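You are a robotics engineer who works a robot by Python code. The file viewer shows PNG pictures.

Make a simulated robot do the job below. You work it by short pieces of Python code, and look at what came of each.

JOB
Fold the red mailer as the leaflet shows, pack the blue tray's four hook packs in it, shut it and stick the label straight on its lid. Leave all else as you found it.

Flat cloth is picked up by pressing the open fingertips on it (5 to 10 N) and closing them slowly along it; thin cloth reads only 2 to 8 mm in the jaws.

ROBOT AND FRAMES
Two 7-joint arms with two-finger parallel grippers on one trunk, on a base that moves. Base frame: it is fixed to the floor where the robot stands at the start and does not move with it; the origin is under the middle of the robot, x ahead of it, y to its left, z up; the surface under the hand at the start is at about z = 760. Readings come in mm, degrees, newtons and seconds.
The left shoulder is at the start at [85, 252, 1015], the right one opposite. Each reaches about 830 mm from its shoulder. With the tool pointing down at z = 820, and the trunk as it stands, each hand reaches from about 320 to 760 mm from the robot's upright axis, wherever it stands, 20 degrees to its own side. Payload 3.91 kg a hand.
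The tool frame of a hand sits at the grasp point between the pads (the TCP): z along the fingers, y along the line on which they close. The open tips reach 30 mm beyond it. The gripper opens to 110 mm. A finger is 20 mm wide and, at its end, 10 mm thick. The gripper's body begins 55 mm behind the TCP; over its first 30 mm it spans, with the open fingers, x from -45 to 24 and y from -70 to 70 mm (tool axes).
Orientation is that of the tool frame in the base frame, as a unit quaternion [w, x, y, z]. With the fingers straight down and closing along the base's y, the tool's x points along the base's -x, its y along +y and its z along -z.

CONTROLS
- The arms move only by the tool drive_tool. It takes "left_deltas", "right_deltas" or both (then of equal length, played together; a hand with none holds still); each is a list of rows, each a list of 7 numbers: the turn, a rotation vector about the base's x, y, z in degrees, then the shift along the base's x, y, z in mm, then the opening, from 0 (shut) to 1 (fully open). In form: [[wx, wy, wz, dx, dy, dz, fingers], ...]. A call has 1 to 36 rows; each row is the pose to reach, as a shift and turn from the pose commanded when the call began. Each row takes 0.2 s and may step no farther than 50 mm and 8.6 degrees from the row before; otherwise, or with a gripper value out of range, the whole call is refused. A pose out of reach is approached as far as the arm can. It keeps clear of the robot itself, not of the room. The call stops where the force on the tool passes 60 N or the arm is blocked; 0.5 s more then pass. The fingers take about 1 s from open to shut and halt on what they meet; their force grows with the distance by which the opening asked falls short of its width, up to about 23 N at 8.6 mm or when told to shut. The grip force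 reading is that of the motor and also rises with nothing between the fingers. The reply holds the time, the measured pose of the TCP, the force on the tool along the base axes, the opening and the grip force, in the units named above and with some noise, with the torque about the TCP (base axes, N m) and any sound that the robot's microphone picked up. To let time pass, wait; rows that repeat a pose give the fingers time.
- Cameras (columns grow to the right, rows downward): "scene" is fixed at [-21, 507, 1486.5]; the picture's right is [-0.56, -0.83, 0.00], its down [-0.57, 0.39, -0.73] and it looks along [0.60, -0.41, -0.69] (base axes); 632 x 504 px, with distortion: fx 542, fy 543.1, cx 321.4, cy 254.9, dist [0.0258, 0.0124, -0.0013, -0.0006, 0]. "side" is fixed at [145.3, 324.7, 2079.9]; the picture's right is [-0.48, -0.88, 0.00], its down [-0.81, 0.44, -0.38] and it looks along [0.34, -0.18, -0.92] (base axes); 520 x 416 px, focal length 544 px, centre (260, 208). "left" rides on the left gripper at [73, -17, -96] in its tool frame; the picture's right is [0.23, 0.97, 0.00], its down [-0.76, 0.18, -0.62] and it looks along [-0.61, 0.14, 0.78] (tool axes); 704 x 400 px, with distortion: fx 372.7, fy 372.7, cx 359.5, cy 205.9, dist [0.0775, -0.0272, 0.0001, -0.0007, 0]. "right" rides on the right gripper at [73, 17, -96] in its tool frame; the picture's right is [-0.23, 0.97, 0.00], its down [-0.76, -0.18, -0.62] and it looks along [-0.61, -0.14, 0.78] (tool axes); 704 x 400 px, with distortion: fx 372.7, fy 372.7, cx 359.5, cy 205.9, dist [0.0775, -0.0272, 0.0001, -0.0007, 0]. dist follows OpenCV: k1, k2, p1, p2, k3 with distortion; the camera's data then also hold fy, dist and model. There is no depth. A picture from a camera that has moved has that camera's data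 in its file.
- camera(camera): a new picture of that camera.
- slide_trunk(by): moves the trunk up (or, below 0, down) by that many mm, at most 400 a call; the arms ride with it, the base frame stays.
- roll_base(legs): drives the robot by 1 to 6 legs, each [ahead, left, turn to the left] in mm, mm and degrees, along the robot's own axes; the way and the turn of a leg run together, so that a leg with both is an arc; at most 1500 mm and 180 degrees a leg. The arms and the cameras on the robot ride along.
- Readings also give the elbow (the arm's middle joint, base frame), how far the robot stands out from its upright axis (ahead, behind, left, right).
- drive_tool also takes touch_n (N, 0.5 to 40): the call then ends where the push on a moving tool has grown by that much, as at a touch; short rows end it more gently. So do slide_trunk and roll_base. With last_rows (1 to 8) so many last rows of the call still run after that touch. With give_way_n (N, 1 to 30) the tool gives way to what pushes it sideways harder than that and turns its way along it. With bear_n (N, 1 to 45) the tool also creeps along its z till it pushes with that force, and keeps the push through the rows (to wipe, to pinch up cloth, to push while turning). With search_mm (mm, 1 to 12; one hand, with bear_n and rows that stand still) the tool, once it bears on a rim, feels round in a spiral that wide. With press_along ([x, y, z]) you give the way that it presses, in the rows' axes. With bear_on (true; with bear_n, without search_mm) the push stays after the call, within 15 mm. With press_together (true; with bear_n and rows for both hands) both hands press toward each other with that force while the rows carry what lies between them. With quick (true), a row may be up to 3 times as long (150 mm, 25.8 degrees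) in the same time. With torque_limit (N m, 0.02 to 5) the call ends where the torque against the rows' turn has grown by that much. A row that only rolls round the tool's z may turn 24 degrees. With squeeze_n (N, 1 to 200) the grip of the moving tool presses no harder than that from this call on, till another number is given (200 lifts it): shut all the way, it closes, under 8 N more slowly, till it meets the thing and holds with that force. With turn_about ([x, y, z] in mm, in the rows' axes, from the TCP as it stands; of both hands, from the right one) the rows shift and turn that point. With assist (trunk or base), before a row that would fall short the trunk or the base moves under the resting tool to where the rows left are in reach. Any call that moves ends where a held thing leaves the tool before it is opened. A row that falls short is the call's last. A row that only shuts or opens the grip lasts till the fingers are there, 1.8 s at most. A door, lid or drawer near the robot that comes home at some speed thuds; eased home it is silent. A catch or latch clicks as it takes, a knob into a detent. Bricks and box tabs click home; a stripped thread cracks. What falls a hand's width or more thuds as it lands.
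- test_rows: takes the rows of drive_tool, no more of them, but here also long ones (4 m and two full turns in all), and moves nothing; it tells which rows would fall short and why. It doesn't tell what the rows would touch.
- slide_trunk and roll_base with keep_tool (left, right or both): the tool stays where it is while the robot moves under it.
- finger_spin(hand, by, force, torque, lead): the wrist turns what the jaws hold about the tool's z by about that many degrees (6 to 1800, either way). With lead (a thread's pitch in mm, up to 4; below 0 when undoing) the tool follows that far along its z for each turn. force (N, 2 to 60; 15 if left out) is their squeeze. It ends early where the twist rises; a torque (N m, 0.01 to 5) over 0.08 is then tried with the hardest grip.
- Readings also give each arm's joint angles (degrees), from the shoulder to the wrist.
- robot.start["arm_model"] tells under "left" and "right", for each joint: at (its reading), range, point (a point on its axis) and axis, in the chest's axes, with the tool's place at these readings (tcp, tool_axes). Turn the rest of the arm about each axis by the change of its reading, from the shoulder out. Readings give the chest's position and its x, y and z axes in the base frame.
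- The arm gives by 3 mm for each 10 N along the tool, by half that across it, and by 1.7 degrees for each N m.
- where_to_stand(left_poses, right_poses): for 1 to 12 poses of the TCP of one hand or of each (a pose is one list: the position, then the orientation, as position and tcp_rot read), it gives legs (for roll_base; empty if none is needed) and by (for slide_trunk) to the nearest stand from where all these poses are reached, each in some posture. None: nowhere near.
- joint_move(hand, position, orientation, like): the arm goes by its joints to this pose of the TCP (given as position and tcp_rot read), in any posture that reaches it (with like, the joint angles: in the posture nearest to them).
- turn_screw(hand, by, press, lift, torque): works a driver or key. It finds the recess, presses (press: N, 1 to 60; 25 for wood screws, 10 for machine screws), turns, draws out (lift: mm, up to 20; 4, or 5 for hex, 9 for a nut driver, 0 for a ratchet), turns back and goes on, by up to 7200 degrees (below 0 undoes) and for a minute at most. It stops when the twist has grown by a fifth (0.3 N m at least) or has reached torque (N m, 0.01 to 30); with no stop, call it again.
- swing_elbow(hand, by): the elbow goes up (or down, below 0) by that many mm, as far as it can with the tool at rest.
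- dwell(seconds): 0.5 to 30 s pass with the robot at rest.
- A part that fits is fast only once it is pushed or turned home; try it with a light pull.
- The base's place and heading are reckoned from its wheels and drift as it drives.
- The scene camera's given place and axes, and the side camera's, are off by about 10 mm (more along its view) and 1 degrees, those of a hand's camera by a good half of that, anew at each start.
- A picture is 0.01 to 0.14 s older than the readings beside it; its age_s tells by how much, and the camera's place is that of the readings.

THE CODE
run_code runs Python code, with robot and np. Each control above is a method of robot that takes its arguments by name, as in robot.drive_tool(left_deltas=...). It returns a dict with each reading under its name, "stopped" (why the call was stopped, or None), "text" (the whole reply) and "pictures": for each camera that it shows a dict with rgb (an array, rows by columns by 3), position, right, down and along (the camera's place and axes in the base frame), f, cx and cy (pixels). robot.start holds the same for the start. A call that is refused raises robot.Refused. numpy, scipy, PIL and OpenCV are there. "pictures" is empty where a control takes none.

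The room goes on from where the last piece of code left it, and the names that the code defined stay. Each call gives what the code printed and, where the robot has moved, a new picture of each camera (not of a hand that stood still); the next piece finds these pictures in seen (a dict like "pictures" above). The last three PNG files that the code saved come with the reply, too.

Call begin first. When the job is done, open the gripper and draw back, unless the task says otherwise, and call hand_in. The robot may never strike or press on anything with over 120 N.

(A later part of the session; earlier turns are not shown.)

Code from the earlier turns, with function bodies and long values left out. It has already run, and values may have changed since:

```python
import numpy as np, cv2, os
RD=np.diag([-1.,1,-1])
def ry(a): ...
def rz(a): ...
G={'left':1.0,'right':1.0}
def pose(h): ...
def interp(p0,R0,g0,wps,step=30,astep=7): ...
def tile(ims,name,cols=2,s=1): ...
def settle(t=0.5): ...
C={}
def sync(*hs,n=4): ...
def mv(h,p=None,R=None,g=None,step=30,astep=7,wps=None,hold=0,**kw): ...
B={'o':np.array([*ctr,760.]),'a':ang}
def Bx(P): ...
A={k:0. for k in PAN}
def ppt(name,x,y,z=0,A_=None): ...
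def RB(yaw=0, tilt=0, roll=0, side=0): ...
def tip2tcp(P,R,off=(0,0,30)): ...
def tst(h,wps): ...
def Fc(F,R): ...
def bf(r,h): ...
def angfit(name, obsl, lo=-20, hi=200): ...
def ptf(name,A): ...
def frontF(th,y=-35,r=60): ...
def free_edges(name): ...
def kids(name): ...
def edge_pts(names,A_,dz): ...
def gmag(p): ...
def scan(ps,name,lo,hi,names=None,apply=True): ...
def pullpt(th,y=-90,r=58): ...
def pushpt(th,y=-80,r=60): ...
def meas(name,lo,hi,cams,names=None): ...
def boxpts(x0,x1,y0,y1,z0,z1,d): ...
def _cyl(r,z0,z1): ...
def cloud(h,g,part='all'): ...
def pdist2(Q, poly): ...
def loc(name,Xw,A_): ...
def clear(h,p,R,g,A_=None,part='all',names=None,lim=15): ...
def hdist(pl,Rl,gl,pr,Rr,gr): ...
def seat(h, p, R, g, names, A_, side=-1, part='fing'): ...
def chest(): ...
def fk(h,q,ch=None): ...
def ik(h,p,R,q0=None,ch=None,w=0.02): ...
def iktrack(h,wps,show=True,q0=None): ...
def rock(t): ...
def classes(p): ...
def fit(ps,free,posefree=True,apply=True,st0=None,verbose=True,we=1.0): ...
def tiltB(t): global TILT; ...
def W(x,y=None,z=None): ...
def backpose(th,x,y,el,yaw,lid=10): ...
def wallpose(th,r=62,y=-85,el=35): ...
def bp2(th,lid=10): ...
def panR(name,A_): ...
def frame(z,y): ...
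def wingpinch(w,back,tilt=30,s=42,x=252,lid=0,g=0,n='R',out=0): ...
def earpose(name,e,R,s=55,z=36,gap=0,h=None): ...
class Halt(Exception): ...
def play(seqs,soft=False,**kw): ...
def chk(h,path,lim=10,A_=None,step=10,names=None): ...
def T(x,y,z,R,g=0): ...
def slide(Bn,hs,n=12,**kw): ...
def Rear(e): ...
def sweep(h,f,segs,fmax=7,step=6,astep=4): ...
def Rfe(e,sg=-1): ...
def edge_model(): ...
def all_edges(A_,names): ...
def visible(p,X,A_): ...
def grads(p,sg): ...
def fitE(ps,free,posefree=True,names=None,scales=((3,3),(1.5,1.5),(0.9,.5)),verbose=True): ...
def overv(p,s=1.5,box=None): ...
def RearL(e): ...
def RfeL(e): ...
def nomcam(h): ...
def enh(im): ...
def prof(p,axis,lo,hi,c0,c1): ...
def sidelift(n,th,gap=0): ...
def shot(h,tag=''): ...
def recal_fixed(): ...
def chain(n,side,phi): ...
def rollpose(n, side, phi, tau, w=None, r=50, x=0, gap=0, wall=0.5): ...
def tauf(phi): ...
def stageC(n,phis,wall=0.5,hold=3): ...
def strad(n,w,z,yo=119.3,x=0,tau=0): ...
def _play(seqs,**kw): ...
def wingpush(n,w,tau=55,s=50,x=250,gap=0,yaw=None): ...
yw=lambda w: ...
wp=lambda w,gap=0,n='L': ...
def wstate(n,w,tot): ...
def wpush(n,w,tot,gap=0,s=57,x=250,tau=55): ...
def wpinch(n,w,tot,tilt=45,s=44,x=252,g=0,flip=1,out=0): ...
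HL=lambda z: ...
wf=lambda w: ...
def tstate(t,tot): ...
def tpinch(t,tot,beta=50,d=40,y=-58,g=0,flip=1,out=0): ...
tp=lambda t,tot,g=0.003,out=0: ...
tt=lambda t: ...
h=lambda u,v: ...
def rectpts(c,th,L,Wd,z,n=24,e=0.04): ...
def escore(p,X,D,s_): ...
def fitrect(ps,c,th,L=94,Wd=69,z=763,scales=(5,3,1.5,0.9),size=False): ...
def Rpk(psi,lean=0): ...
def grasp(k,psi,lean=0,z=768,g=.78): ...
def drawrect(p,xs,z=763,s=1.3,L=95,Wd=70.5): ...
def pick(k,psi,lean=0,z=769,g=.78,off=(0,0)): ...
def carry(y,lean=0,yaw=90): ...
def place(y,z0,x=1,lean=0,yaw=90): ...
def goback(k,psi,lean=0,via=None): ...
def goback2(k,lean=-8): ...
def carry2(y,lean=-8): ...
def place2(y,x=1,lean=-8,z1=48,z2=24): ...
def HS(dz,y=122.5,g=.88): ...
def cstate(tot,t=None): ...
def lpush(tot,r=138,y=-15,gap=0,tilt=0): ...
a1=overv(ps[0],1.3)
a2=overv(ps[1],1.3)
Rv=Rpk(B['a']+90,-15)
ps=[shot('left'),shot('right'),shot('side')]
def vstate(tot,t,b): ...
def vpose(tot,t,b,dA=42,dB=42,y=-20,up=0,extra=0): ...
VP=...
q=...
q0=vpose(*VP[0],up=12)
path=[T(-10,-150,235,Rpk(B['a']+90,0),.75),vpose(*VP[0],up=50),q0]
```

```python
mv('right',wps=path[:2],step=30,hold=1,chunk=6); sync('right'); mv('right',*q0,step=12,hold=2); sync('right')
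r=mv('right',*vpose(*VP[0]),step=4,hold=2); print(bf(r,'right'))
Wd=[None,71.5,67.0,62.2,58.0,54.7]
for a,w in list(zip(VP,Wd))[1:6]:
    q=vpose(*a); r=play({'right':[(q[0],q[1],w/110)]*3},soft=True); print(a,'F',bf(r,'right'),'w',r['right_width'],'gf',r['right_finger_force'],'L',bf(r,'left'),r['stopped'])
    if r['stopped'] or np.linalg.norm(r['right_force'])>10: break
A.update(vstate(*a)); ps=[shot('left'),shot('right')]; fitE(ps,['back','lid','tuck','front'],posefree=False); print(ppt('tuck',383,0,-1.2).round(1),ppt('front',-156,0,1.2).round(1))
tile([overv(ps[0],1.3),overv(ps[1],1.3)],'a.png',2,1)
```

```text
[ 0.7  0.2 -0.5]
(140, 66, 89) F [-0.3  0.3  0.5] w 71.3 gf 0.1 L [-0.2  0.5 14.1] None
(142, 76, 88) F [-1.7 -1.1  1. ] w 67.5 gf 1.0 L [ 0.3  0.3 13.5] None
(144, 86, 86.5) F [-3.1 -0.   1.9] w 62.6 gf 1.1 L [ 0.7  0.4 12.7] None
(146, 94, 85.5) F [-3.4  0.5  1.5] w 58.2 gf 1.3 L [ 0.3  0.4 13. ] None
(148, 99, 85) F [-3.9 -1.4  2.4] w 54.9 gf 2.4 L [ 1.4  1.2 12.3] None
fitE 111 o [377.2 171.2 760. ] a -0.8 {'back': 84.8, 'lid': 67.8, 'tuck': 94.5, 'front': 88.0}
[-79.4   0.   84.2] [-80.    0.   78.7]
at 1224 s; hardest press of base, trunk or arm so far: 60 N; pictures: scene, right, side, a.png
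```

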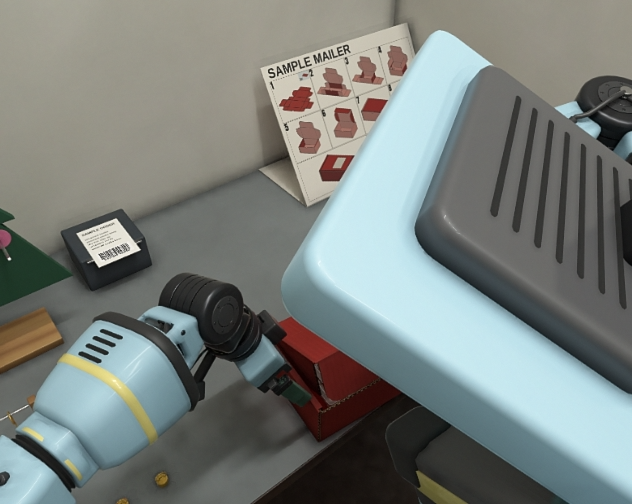

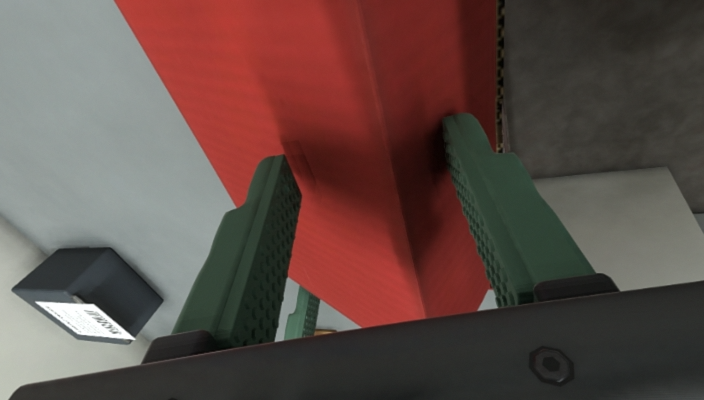

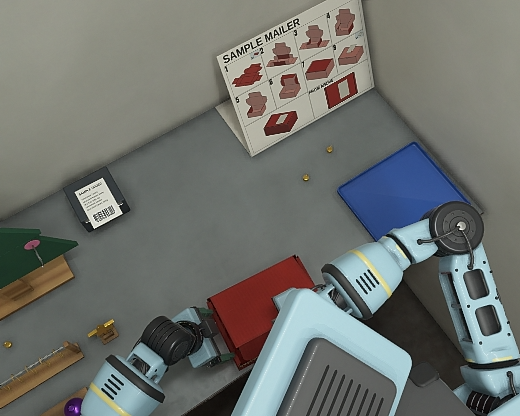

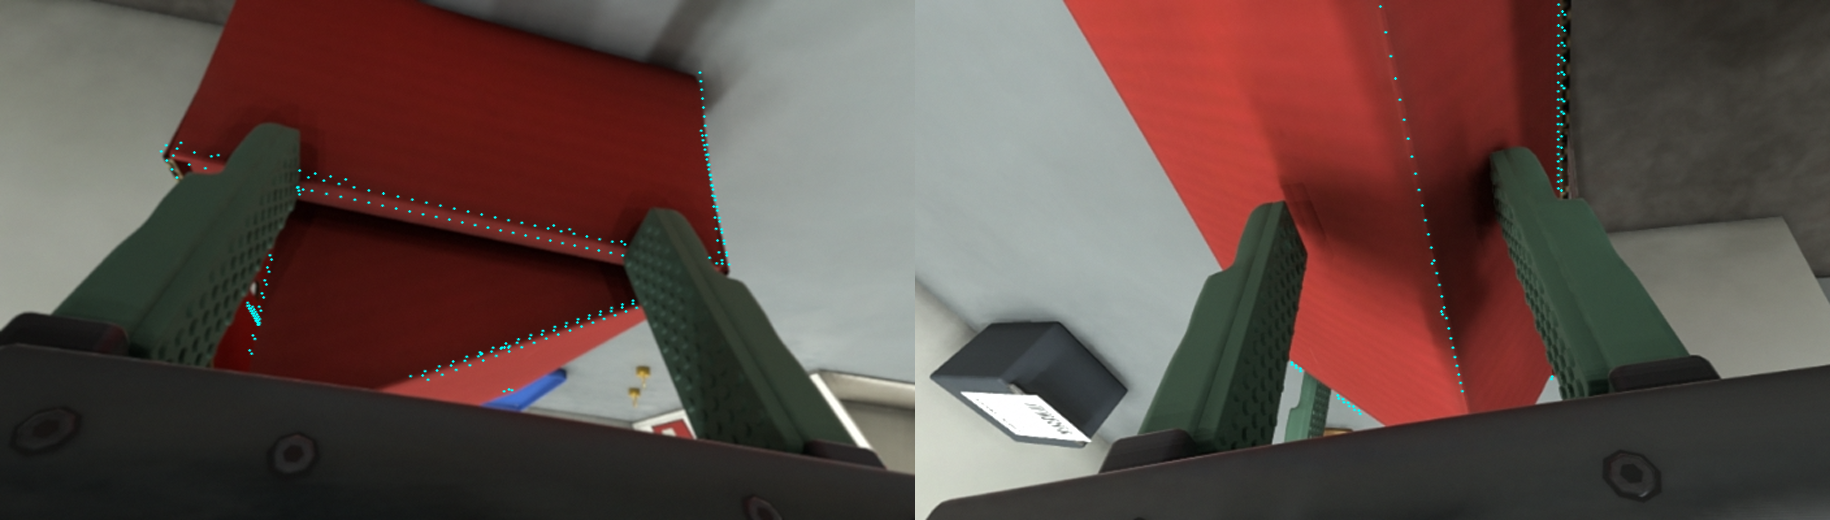

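```python
sc=shot('scene'); 
def zoom(p,box,s,gam=1.0):
    x0,y0,x1,y1=box; im=cv2.resize(p['rgb'][y0:y1,x0:x1],None,fx=s,fy=s,interpolation=cv2.INTER_CUBIC); return (255*(im/255.)**gam).astype(np.uint8)
tile([zoom(sc,(280,330,400,450),6,.6),zoom(ps[1],(430,0,560,180),4,.6),overv(sc,6,(280,330,400,450))],'a.png',3,1)
```

```text
at 1224 s; hardest press of base, trunk or arm so far: 60 N; pictures: none, as the robot has not moved
```

```python
tile([zoom(sc,(280,330,400,450),6,.6),zoom(ps[1],(430,0,560,180),4,.6)],'z.png',2,1)
```

```text
at 1224 s; hardest press of base, trunk or arm so far: 60 N; pictures: z.png
```

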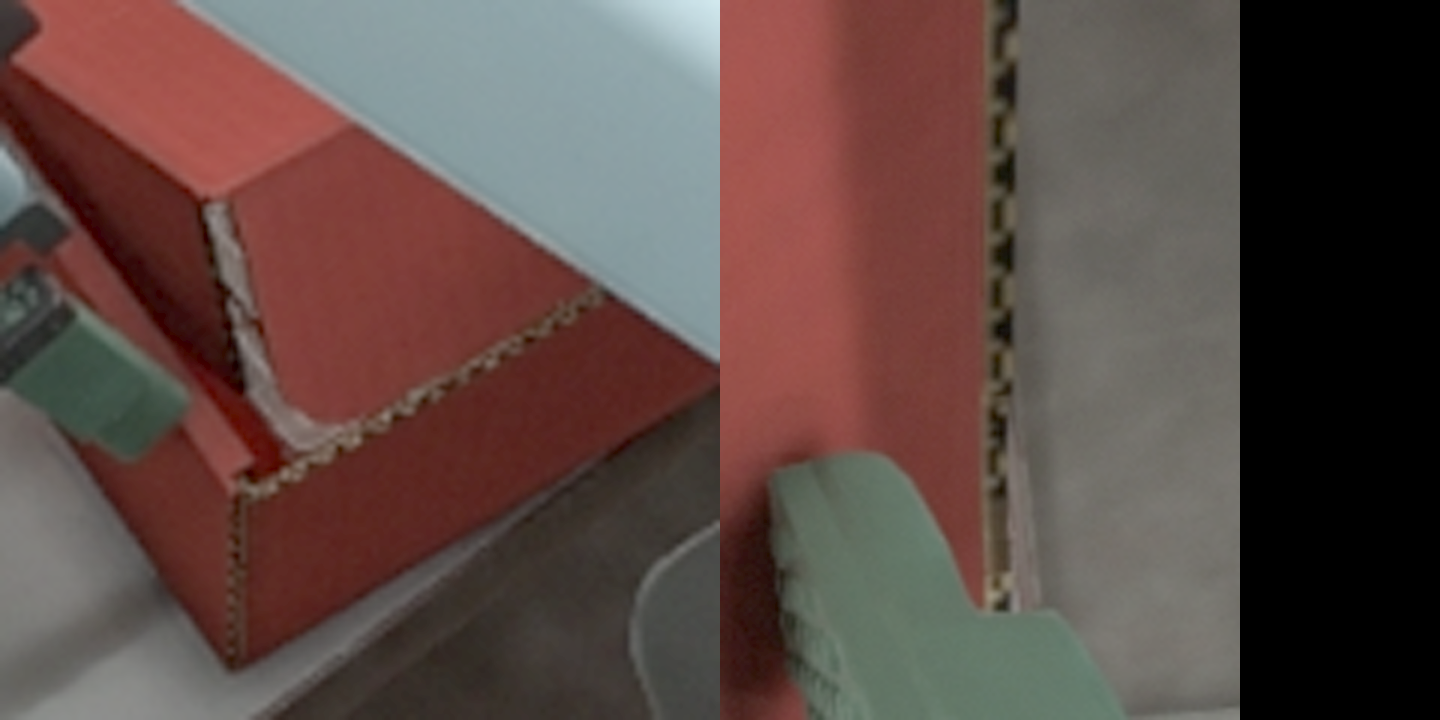

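```python
p,R_=C['right']; g=G['right']; ex=rz(B['a'])@np.array([1.,0,0])
r=mv('right',p+ex*3.5,R_,g,step=2,hold=2,soft=True); print('F',bf(r,'right'),'L',bf(r,'left'),r['stopped']); pa=shot('right')
for dx,dz,rot in ((4,-6,2),(4.5,-12,4),(4.5,-19,7)):
    Rn=rz(B['a'])@ry(-rot)@rz(-B['a'])@R_; tipB=p+R_@[0,g*55,30]+ex*dx+[0,0,dz]
    r=mv('right',tipB-Rn@[0,g*55,30],Rn,g,step=2.5,astep=2,hold=2,soft=True); print(dz,'F',bf(r,'right'),'L',bf(r,'left'),r['stopped'],Bx(tipB).round(1))
    if r['stopped'] or np.linalg.norm(r['right_force'])>9: break
A.update(vstate(160,99,85)); ps=[shot('left'),shot('right')]; sc=shot('scene')
tile([zoom(pa,(430,0,560,180),4,.6),zoom(sc,(280,330,400,450),6,.6)],'z.png',2,1)
```

```text
F [-4.5 -1.6  1.6] L [ 0.2  1.1 12.1] None
-6 F [-5.  -1.8  1.6] L [ 0.2  1.3 12.7] None [-57.1 -20.  117. ]
-12 F [-5.4 -1.2  2.2] L [-0.5  1.6 13.1] None [-56.6 -20.  111. ]
-19 F [-4.6 -1.6  1.8] L [-0.2  1.7 12.5] None [-56.6 -20.  104. ]
at 1228 s; hardest press of base, trunk or arm so far: 60 N; pictures: scene, right, side, z.png
```

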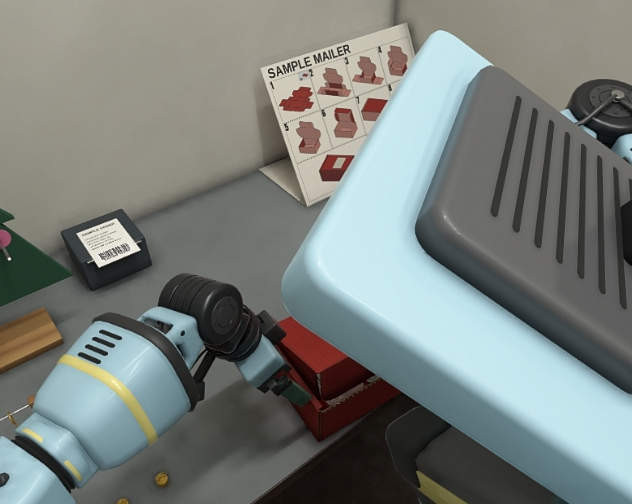

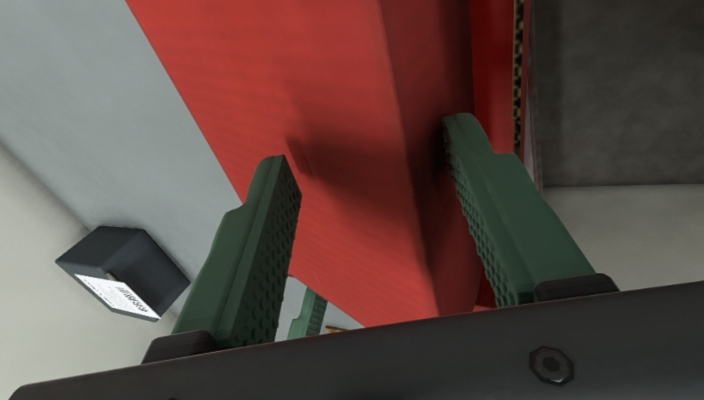

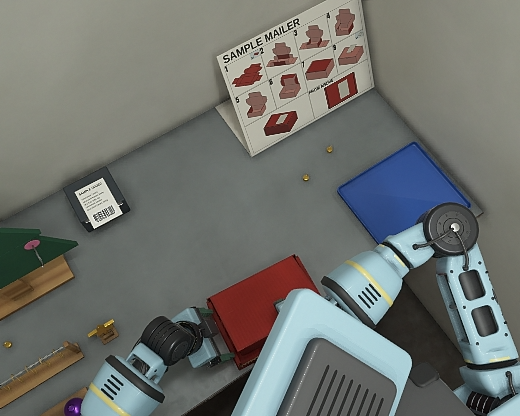

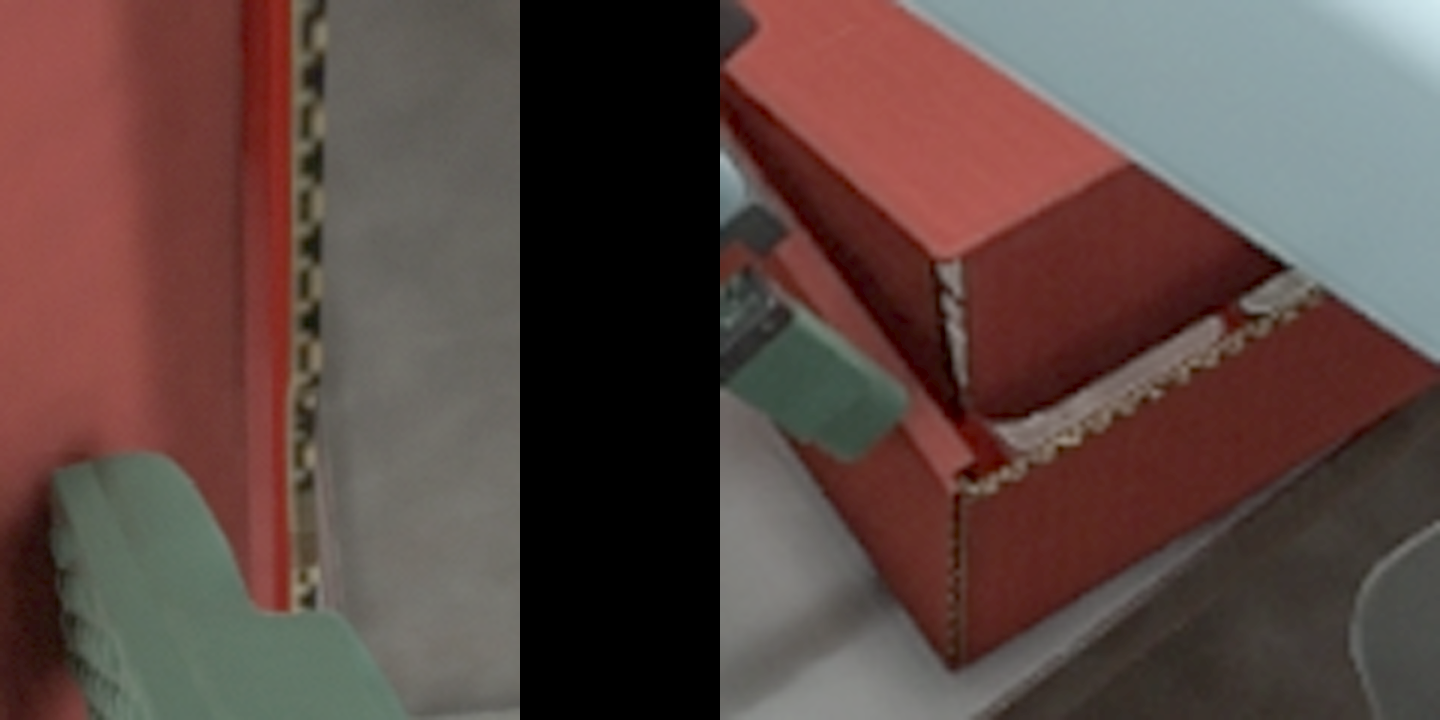

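```python
for t0 in (100,106,112):
    A.update(vstate(158,t0,85)); A['front']=87; fitE(ps,['lid','tuck'],posefree=False); print(ppt('tuck',383,0,-1.2).round(1))
tile([overv(ps[0],1.3),overv(ps[1],1.3)],'a.png',2,1)
p,R_=C['right']; g=G['right']; print('A tip',Bx(p+R_@[0,-g*55,30]).round(1),'B tip',Bx(p+R_@[0,g*55,30]).round(1),'B outer',Bx(p+R_@[0,g*55+10,30]).round(1))
```

```text
fitE 105 o [377.2 171.2 760. ] a -0.8 {'lid': 73.5, 'tuck': 97.2}
[-76.   0.  66.]
fitE 104 o [377.2 171.2 760. ] a -0.8 {'lid': 73.5, 'tuck': 110.0}
[-60.1   0.   63.5]
fitE 104 o [377.2 171.2 760. ] a -0.8 {'lid': 73.5, 'tuck': 110.0}
[-60.1   0.   63.5]
A tip [ -6.8 -20.  126.7] B tip [-56.6 -20.  104. ] B outer [-65.7 -20.   99.9]
at 1228 s; hardest press of base, trunk or arm so far: 60 N; pictures: a.png
```

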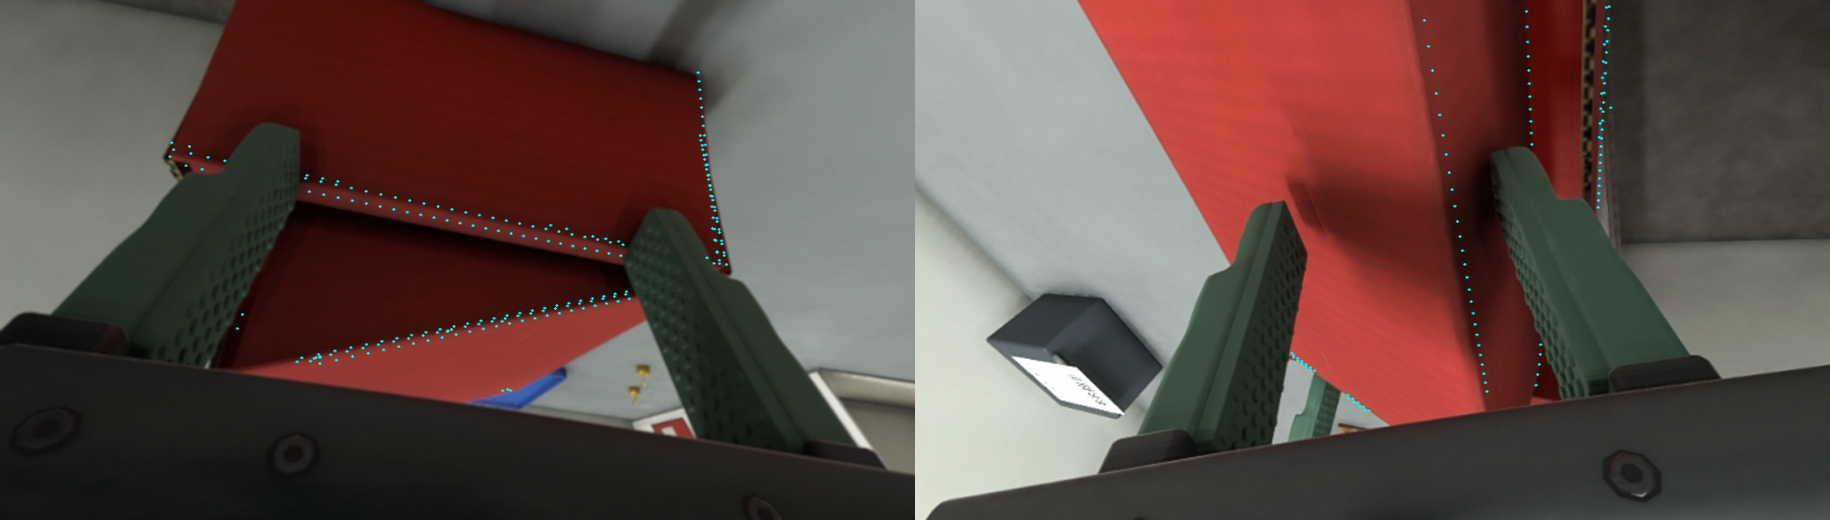

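```python
p,R_=C['right']; g=G['right']
r=mv('right',p-ex*9+[0,0,-9.5],R_,g,step=2.5,hold=2,soft=True); print('F',bf(r,'right'),'L',bf(r,'left'),r['stopped'])
p,R_=C['right']; tipA=p+R_@[0,-g*55,30]; print(Bx(tipA).round(1))
def Apose(tipA,lean,w):
    R=rz(B['a'])@ry(-lean)@rz(90)@RD; return tipA-R@[0,-w/2,30],R,w/110
lean0=np.degrees(np.arcsin((rz(-B['a'])@R_[:,2])[0])); print(lean0)
for ln,w in ((lean0-2,62),(lean0-7,70),(10,80),(0,92)):
    r=play({'right':[Apose(tipA,ln,w)]*3} if abs(ln-np.degrees(np.arcsin((rz(-B['a'])@C['right'][1][:,2])[0])))<8 else {'right':interp(*C['right'],G['right'],[Apose(tipA,ln,w)],10,6)+[Apose(tipA,ln,w)]*2},soft=True)
    print(w,'F',bf(r,'right'),'L',bf(r,'left'),r['stopped'])
    if r['stopped'] or np.linalg.norm(r['right_force'])>9: break
A.update(vstate(162,96,86)); ps=[shot('left'),shot('right')]; fitE(ps,['back','lid','tuck','front'],posefree=False); sc=shot('scene')
tile([overv(ps[1],1.3),zoom(sc,(280,330,400,450),4,.6)],'z.png',2,1)
```

```text
F [-1.8  0.4  0.4] L [ 0.3  1.1 12.6] None
[-15.8 -20.  117.2]
24.50000000000007
62 F [0.7 0.5 0.7] L [ 0.4  1.9 12.3] None
70 F [0.8 0.1 0.5] L [-0.7  1.6 13.7] None
80 F [-0.7  0.5  0.2] L [ 0.1  0.4 13.6] None
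92 F [-0.6 -0.4 -0.7] L [-0.6  0.6 12.9] None
fitE 160 o [377.2 171.2 760. ] a -0.8 {'back': 84.5, 'lid': 77.2, 'tuck': 93.2, 'front': 88.8}
at 1233 s; hardest press of base, trunk or arm so far: 60 N; pictures: scene, right, side, z.png
```

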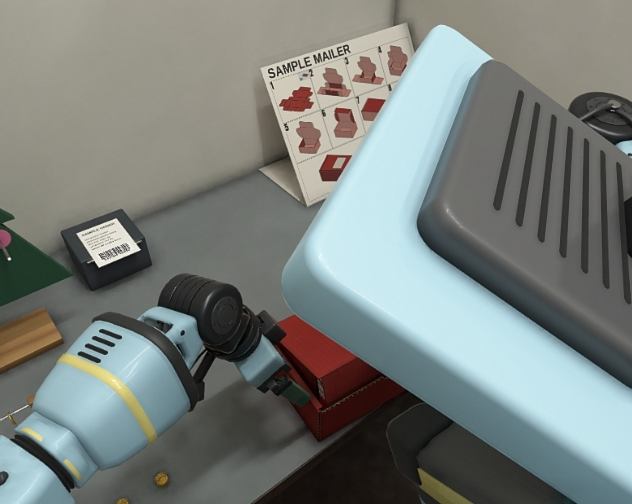

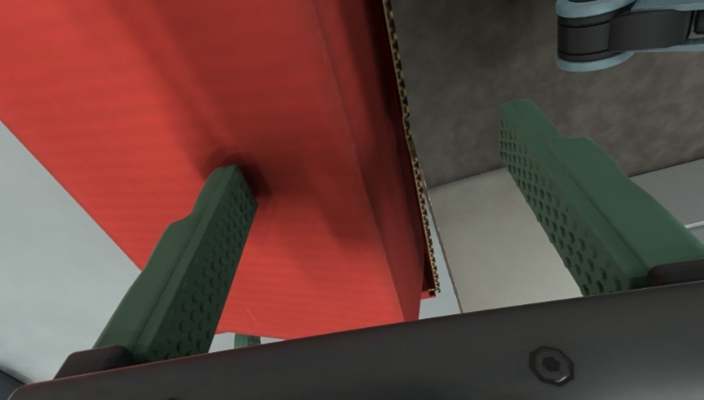

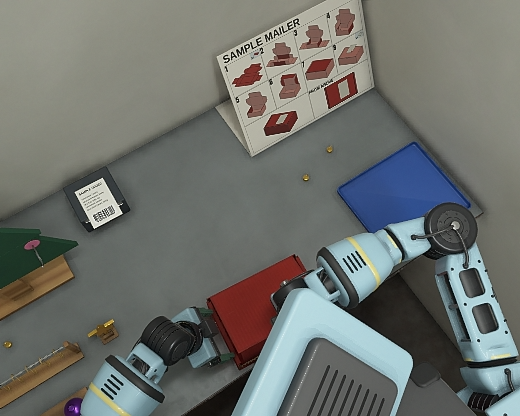

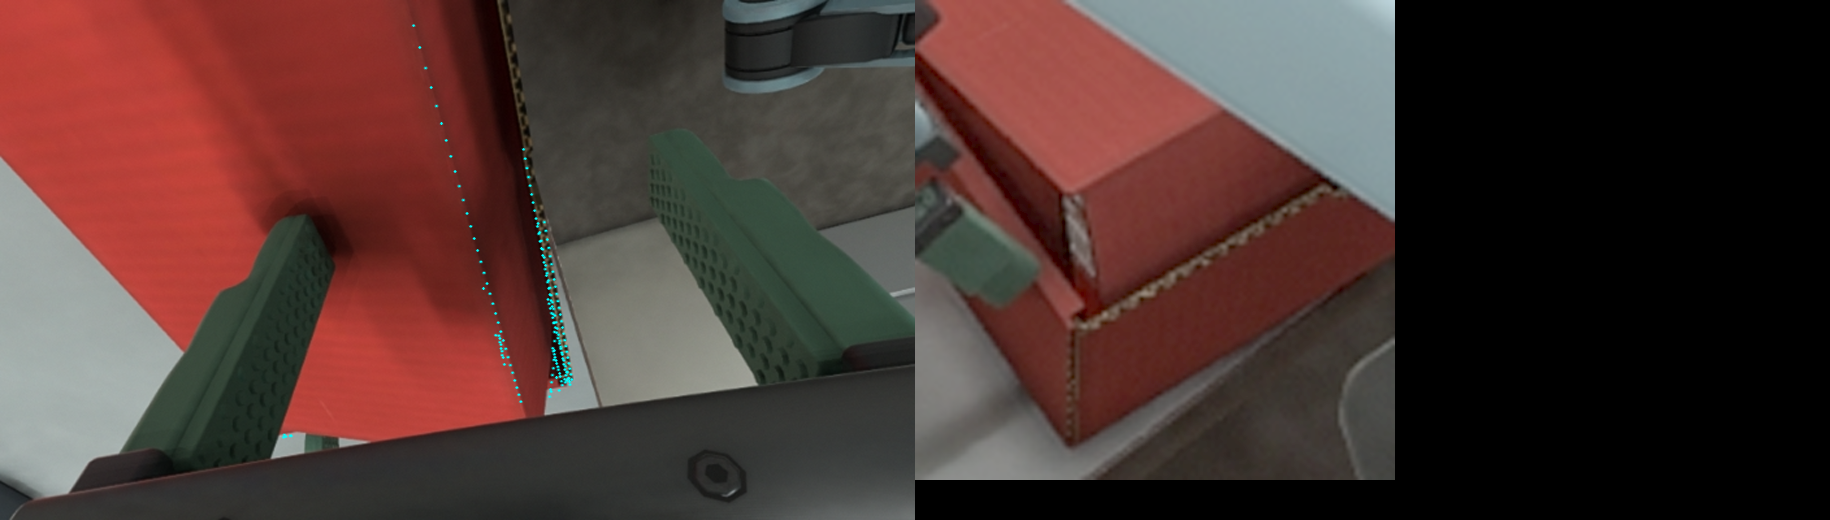

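```python
for x,z in ((-20,106),(-23,96),(-25,89),(-26,84),(-26.5,81)):
    r=mv('right',*Apose(W(x,-20,z),0,92),step=3,hold=2,soft=True); p,R_=pose('right'); print(z,Bx(p+R_@[0,-46,30]).round(1),'F',bf(r,'right'),'L',bf(r,'left'),r['stopped'],r.get('heard'))
    if r['stopped'] or np.linalg.norm(r['right_force'])>9: break
A.update(vstate(180,88,87)); ps=[shot('left'),shot('right')]; sc=shot('scene')
tile([overv(ps[1],1.3),zoom(sc,(260,330,400,450),4,.6)],'z.png',2,1)
```

```text
106 [-19.2 -20.5 106.7] F [0.5 0.1 2.3] L [-0.9  1.  13.5] None None
96 [-23.3 -20.3  95.7] F [ 1.3 -0.3  0.8] L [-1.1  1.7 12.5] None None
89 [-25.7 -19.8  88.3] F [ 0.8 -0.5  1.7] L [-0.7  0.6 13.4] None None
84 [-26.9 -20.6  85.2] F [0.4 1.  1. ] L [-0.3  1.2 12.7] None None
81 [-27.2 -19.7  80.5] F [ 0.3 -0.2 -0.2] L [-0.9  1.3 11.8] None None
at 1238 s; hardest press of base, trunk or arm so far: 60 N; pictures: scene, right, side, z.png
```

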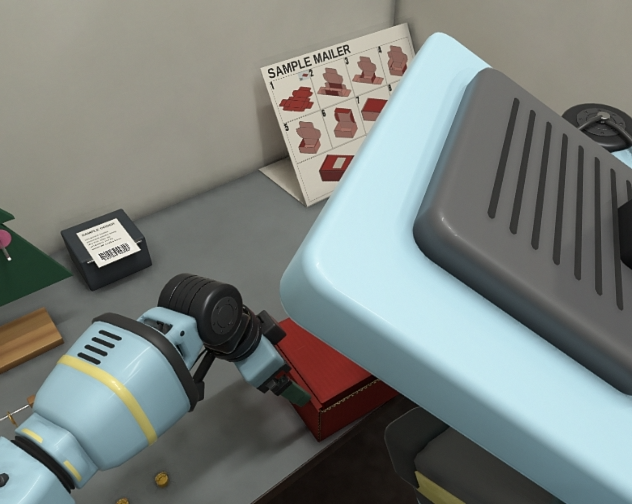

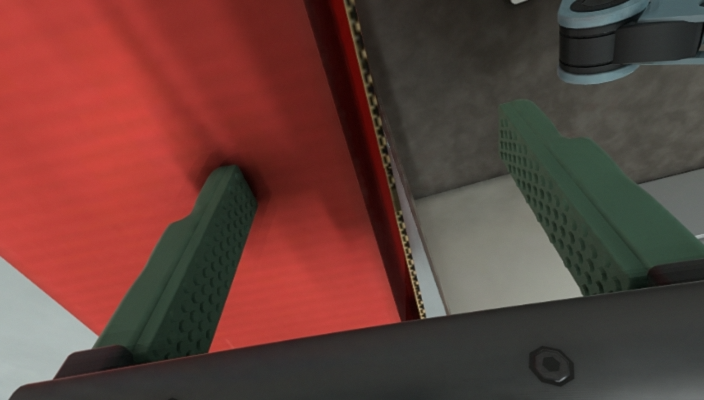

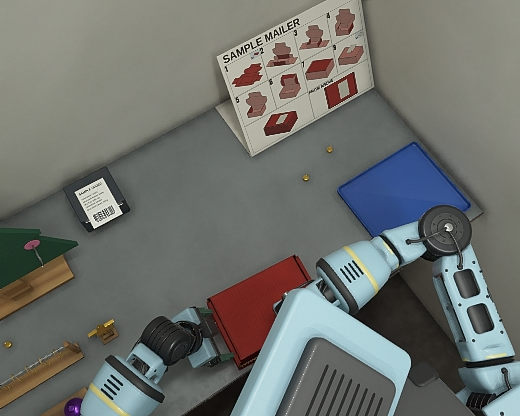

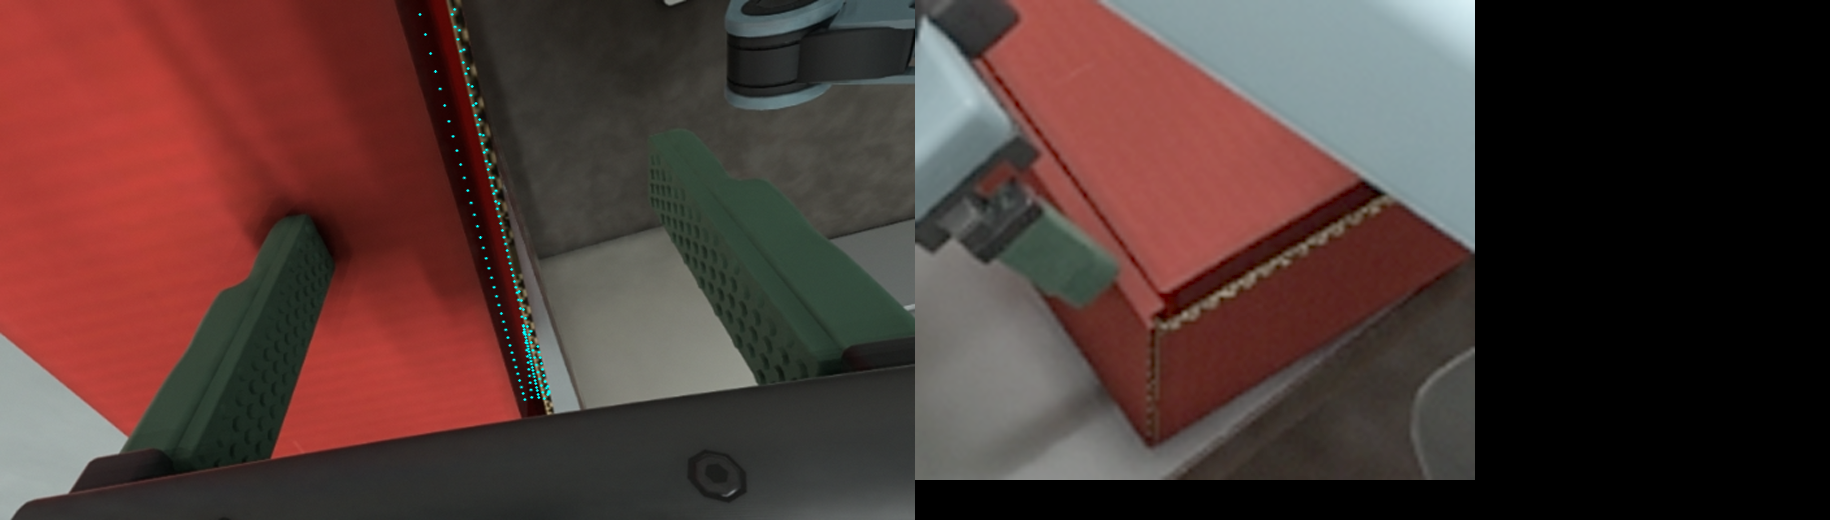

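```python
r=mv('right',*Apose(W(-26.5,-20,100),0,92),step=3,hold=3,soft=True); print(r.get('heard'))
Rv=Rpk(B['a']+90,-15)
mv('right',wps=[Apose(W(-10,-60,150),0,100),T(-10,-200,150,Rv,1)],step=25,hold=3,chunk=6); sync('right')
settle(2)
A.update(vstate(178,84,85)); A['front']=87
ps=[shot('left'),shot('right')]; fitE(ps[1:],['back','lid','front']); sc=shot('scene')
tile([overv(ps[1],1.5),zoom(sc,(260,330,400,450),4,.6),zoom(ps[1],(220,30,560,330),2.6,.6)],'z.png',2,.9)
```

```text
None
fitE 375 o [378.8 170.2 760. ] a -0.3 {'back': 85.5, 'lid': 93.5, 'front': 88.5}
at 1248 s; hardest press of base, trunk or arm so far: 60 N; pictures: scene, right, side, z.png
```

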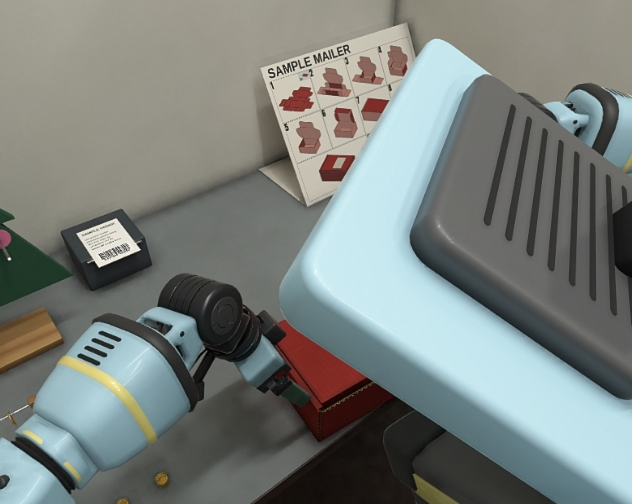

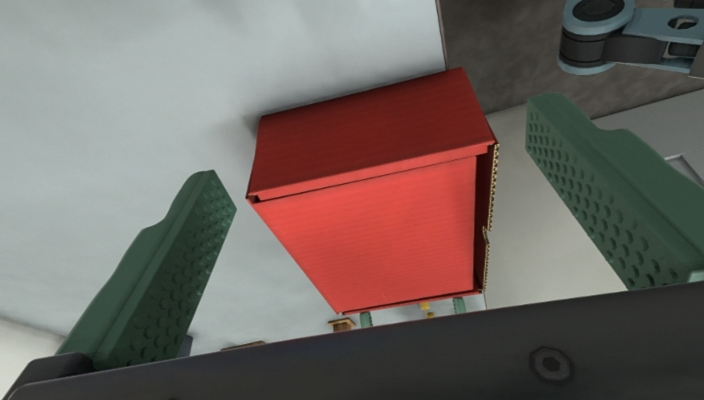

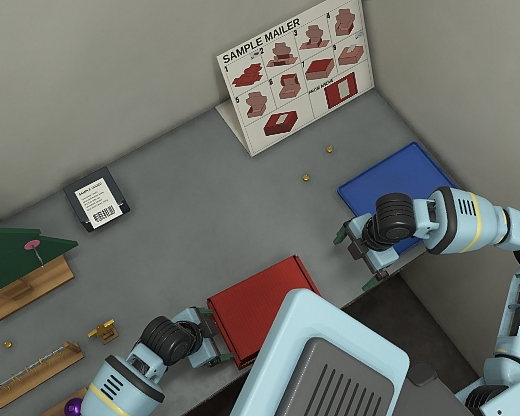

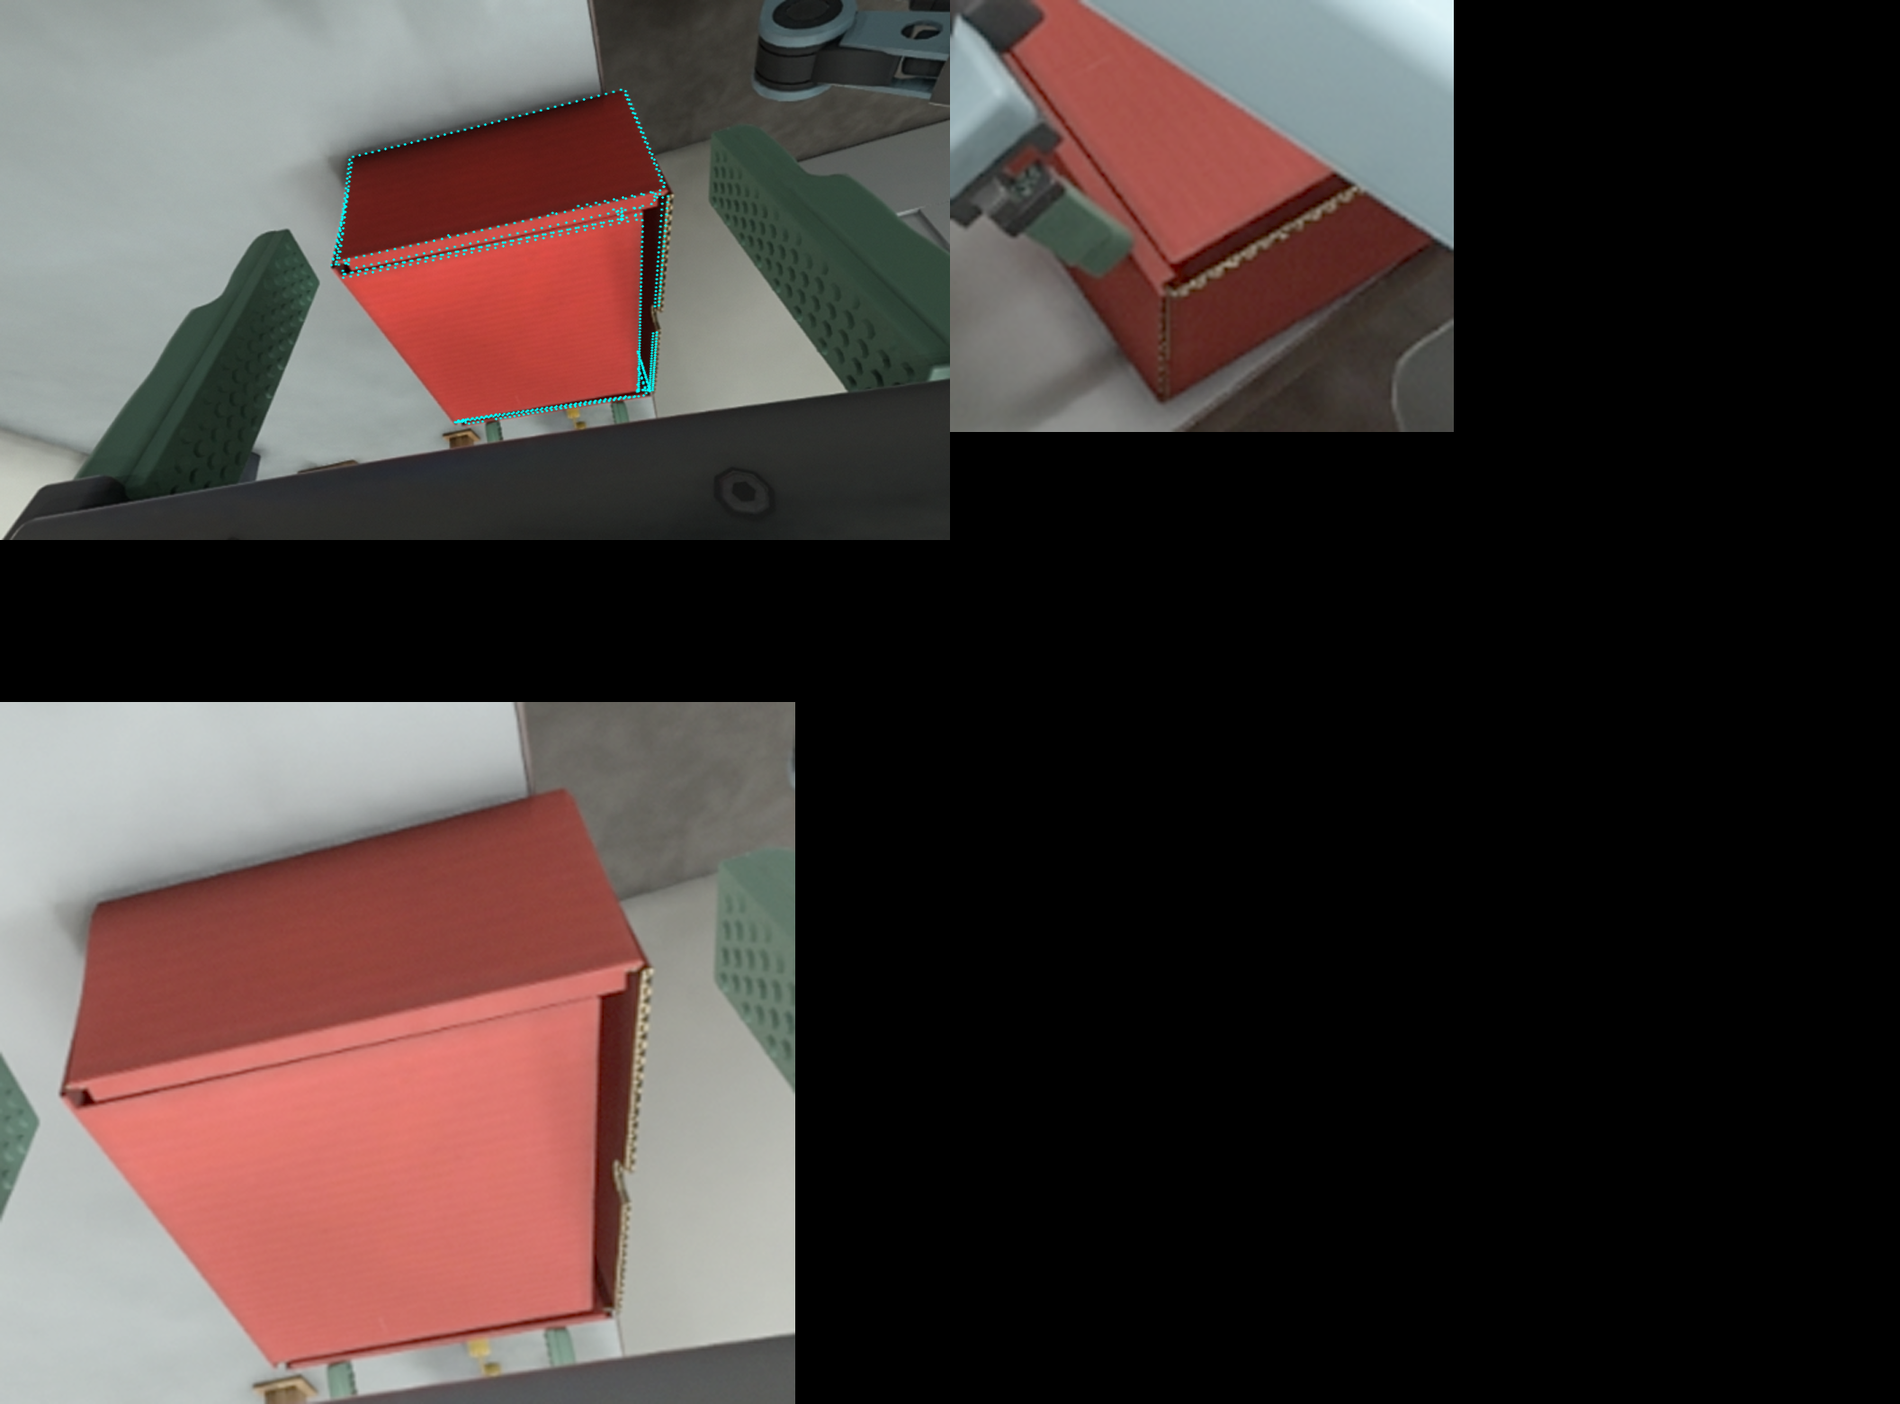

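```python
A.update(back=85,lid=95.3,tuck=84,front=87.5)
r=mv('left',C['left'][0]-[0,0,2.5],C['left'][1],G['left'],step=1.5,hold=2); print(bf(r,'left'))
R0_=RB(0,side=6)
path=[T(40,-120,140,RB(40,side=10),0),T(108,5,120,R0_,0),T(106,10,62,R0_,0)]
chk('right',path); iktrack('right',path); print(hdist(*C['left'],G['left'],*T(88,10,62,R0_,0)))
mv('right',wps=path,step=25,hold=2,chunk=6); sync('right')
for x in (98,95,93,91,89.5,88):
    r=mv('right',*T(x,10,62,R0_,0),step=1.5,hold=3,soft=True); p,R_=pose('right'); f=bf(r,'right'); print(x,Bx(p+R_[:,2]*30).round(1),'F',f,'L',bf(r,'left'),r['stopped'])
    if r['stopped'] or f[0]>4: break
sc=shot('scene'); pr=shot('right'); tile([zoom(sc,(260,310,400,450),4,.6),zoom(pr,(0,0,704,330),1.5,.7)],'z.png',2,.9)
```

```text
[ 0.1  3.6 18.5]
clear {'back': (8.9, 31)}
  q [133.  35. -92.  95. 108. -89.  22.] err 0.0 elbow [ 269. -234. 1095.] wrist [ 442.   21. 1117.]
  q [133.  11. -96.  72. 104. -84.  61.] err 0.0 elbow [ 310. -101. 1100.] wrist [ 487.  152. 1099.]
  q [128.  10. -99.  72. 100. -78.  62.] err 0.0 elbow [ 314.  -99. 1071.] wrist [ 485.  157. 1041.]
48.7
98 [97.8  8.9 63.6] F [ 2.6  0.7 -0.4] L [-0.6  2.1 18.7] None
95 [94.6  9.  62.9] F [ 1.8 -0.8 -0.6] L [ 0.5  3.4 19.8] None
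93 [93.8  9.6 63.2] F [ 2.9 -1.7 -1.1] L [-0.3  3.  19.7] None
91 [92.   8.9 61.9] F [ 4.  -0.8 -1.6] L [ 0.4  3.  18.7] None
89.5 [91.6  8.9 61.9] F [ 2.7 -1.1 -0.8] L [-0.2  2.2 19.5] None
88 [90.1  8.5 63.6] F [ 4.8 -1.8  0.3] L [-0.5  2.3 18.9] None
at 1263 s; hardest press of base, trunk or arm so far: 60 N; pictures: scene, right, side, z.png
```

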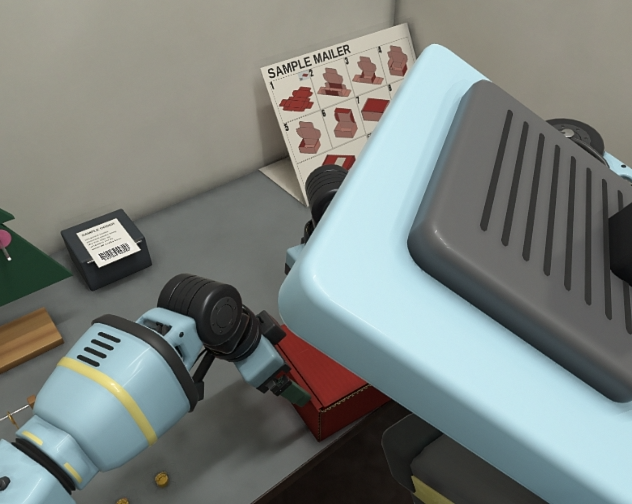

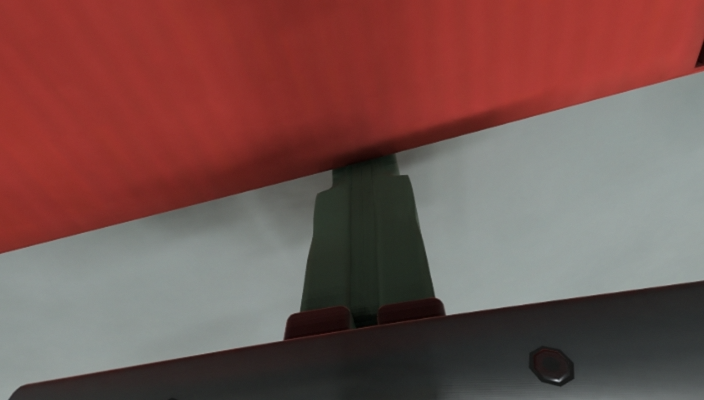

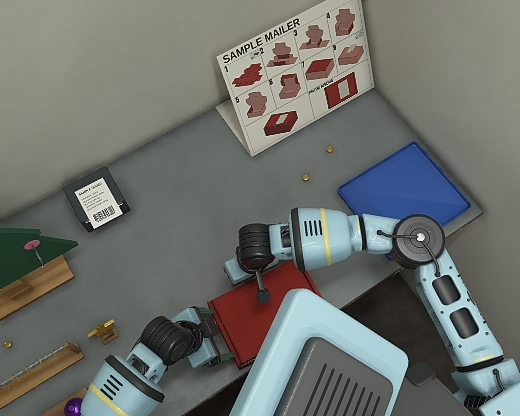

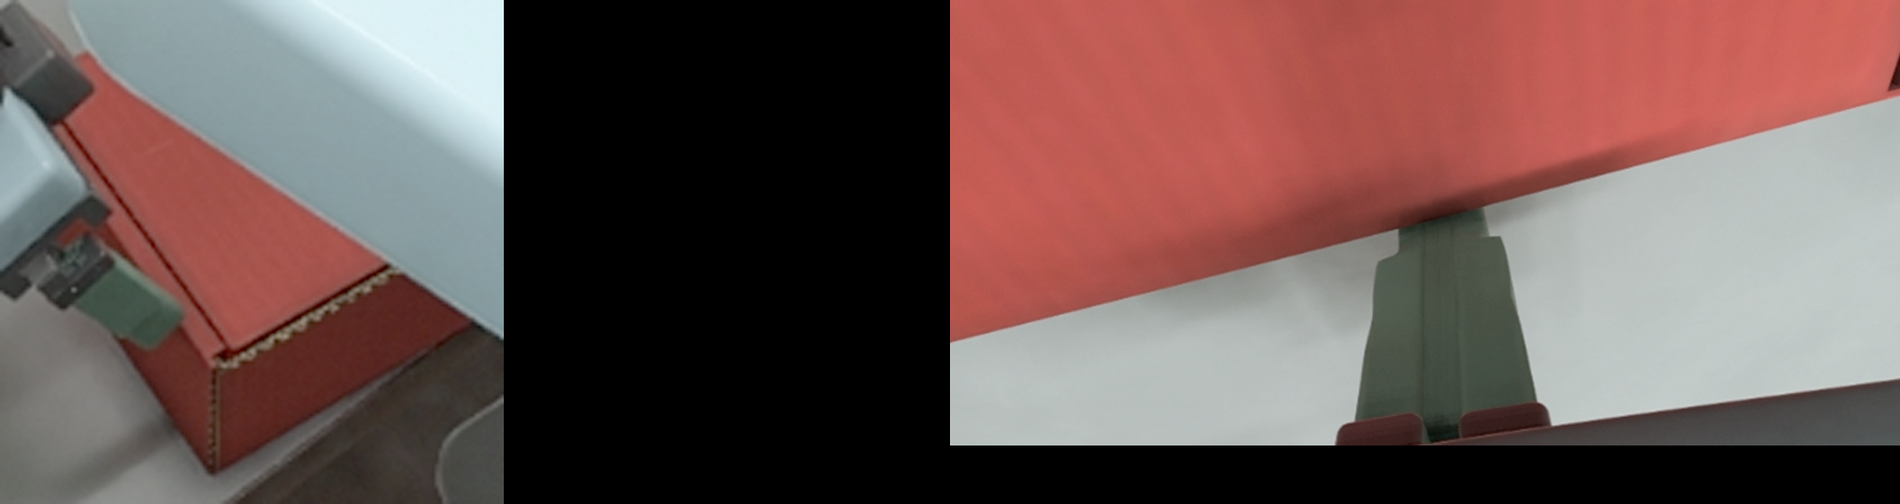

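```python
r=mv('right',*T(106,10,62,R0_,0),step=2,hold=2)
mv('right',wps=[T(108,5,120,R0_,0),T(40,-120,150,RB(40,side=10),.5),T(-10,-200,150,Rv,1)],step=25,hold=3,chunk=6); sync('right')
settle(1)
ps=[shot('left'),shot('right')]; A.update(back=87,lid=93); fitE(ps[1:],['back','lid','front']); sc=shot('scene')
tile([zoom(sc,(260,310,400,450),5,.6),zoom(ps[1],(220,30,560,330),2.6,.6)],'z.png',2,1)
```

```text
fitE 379 o [378.5 171.2 760. ] a -0.9 {'back': 92.0, 'lid': 88.5, 'front': 89.0}
at 1275 s; hardest press of base, trunk or arm so far: 60 N; pictures: scene, right, side, z.png
```

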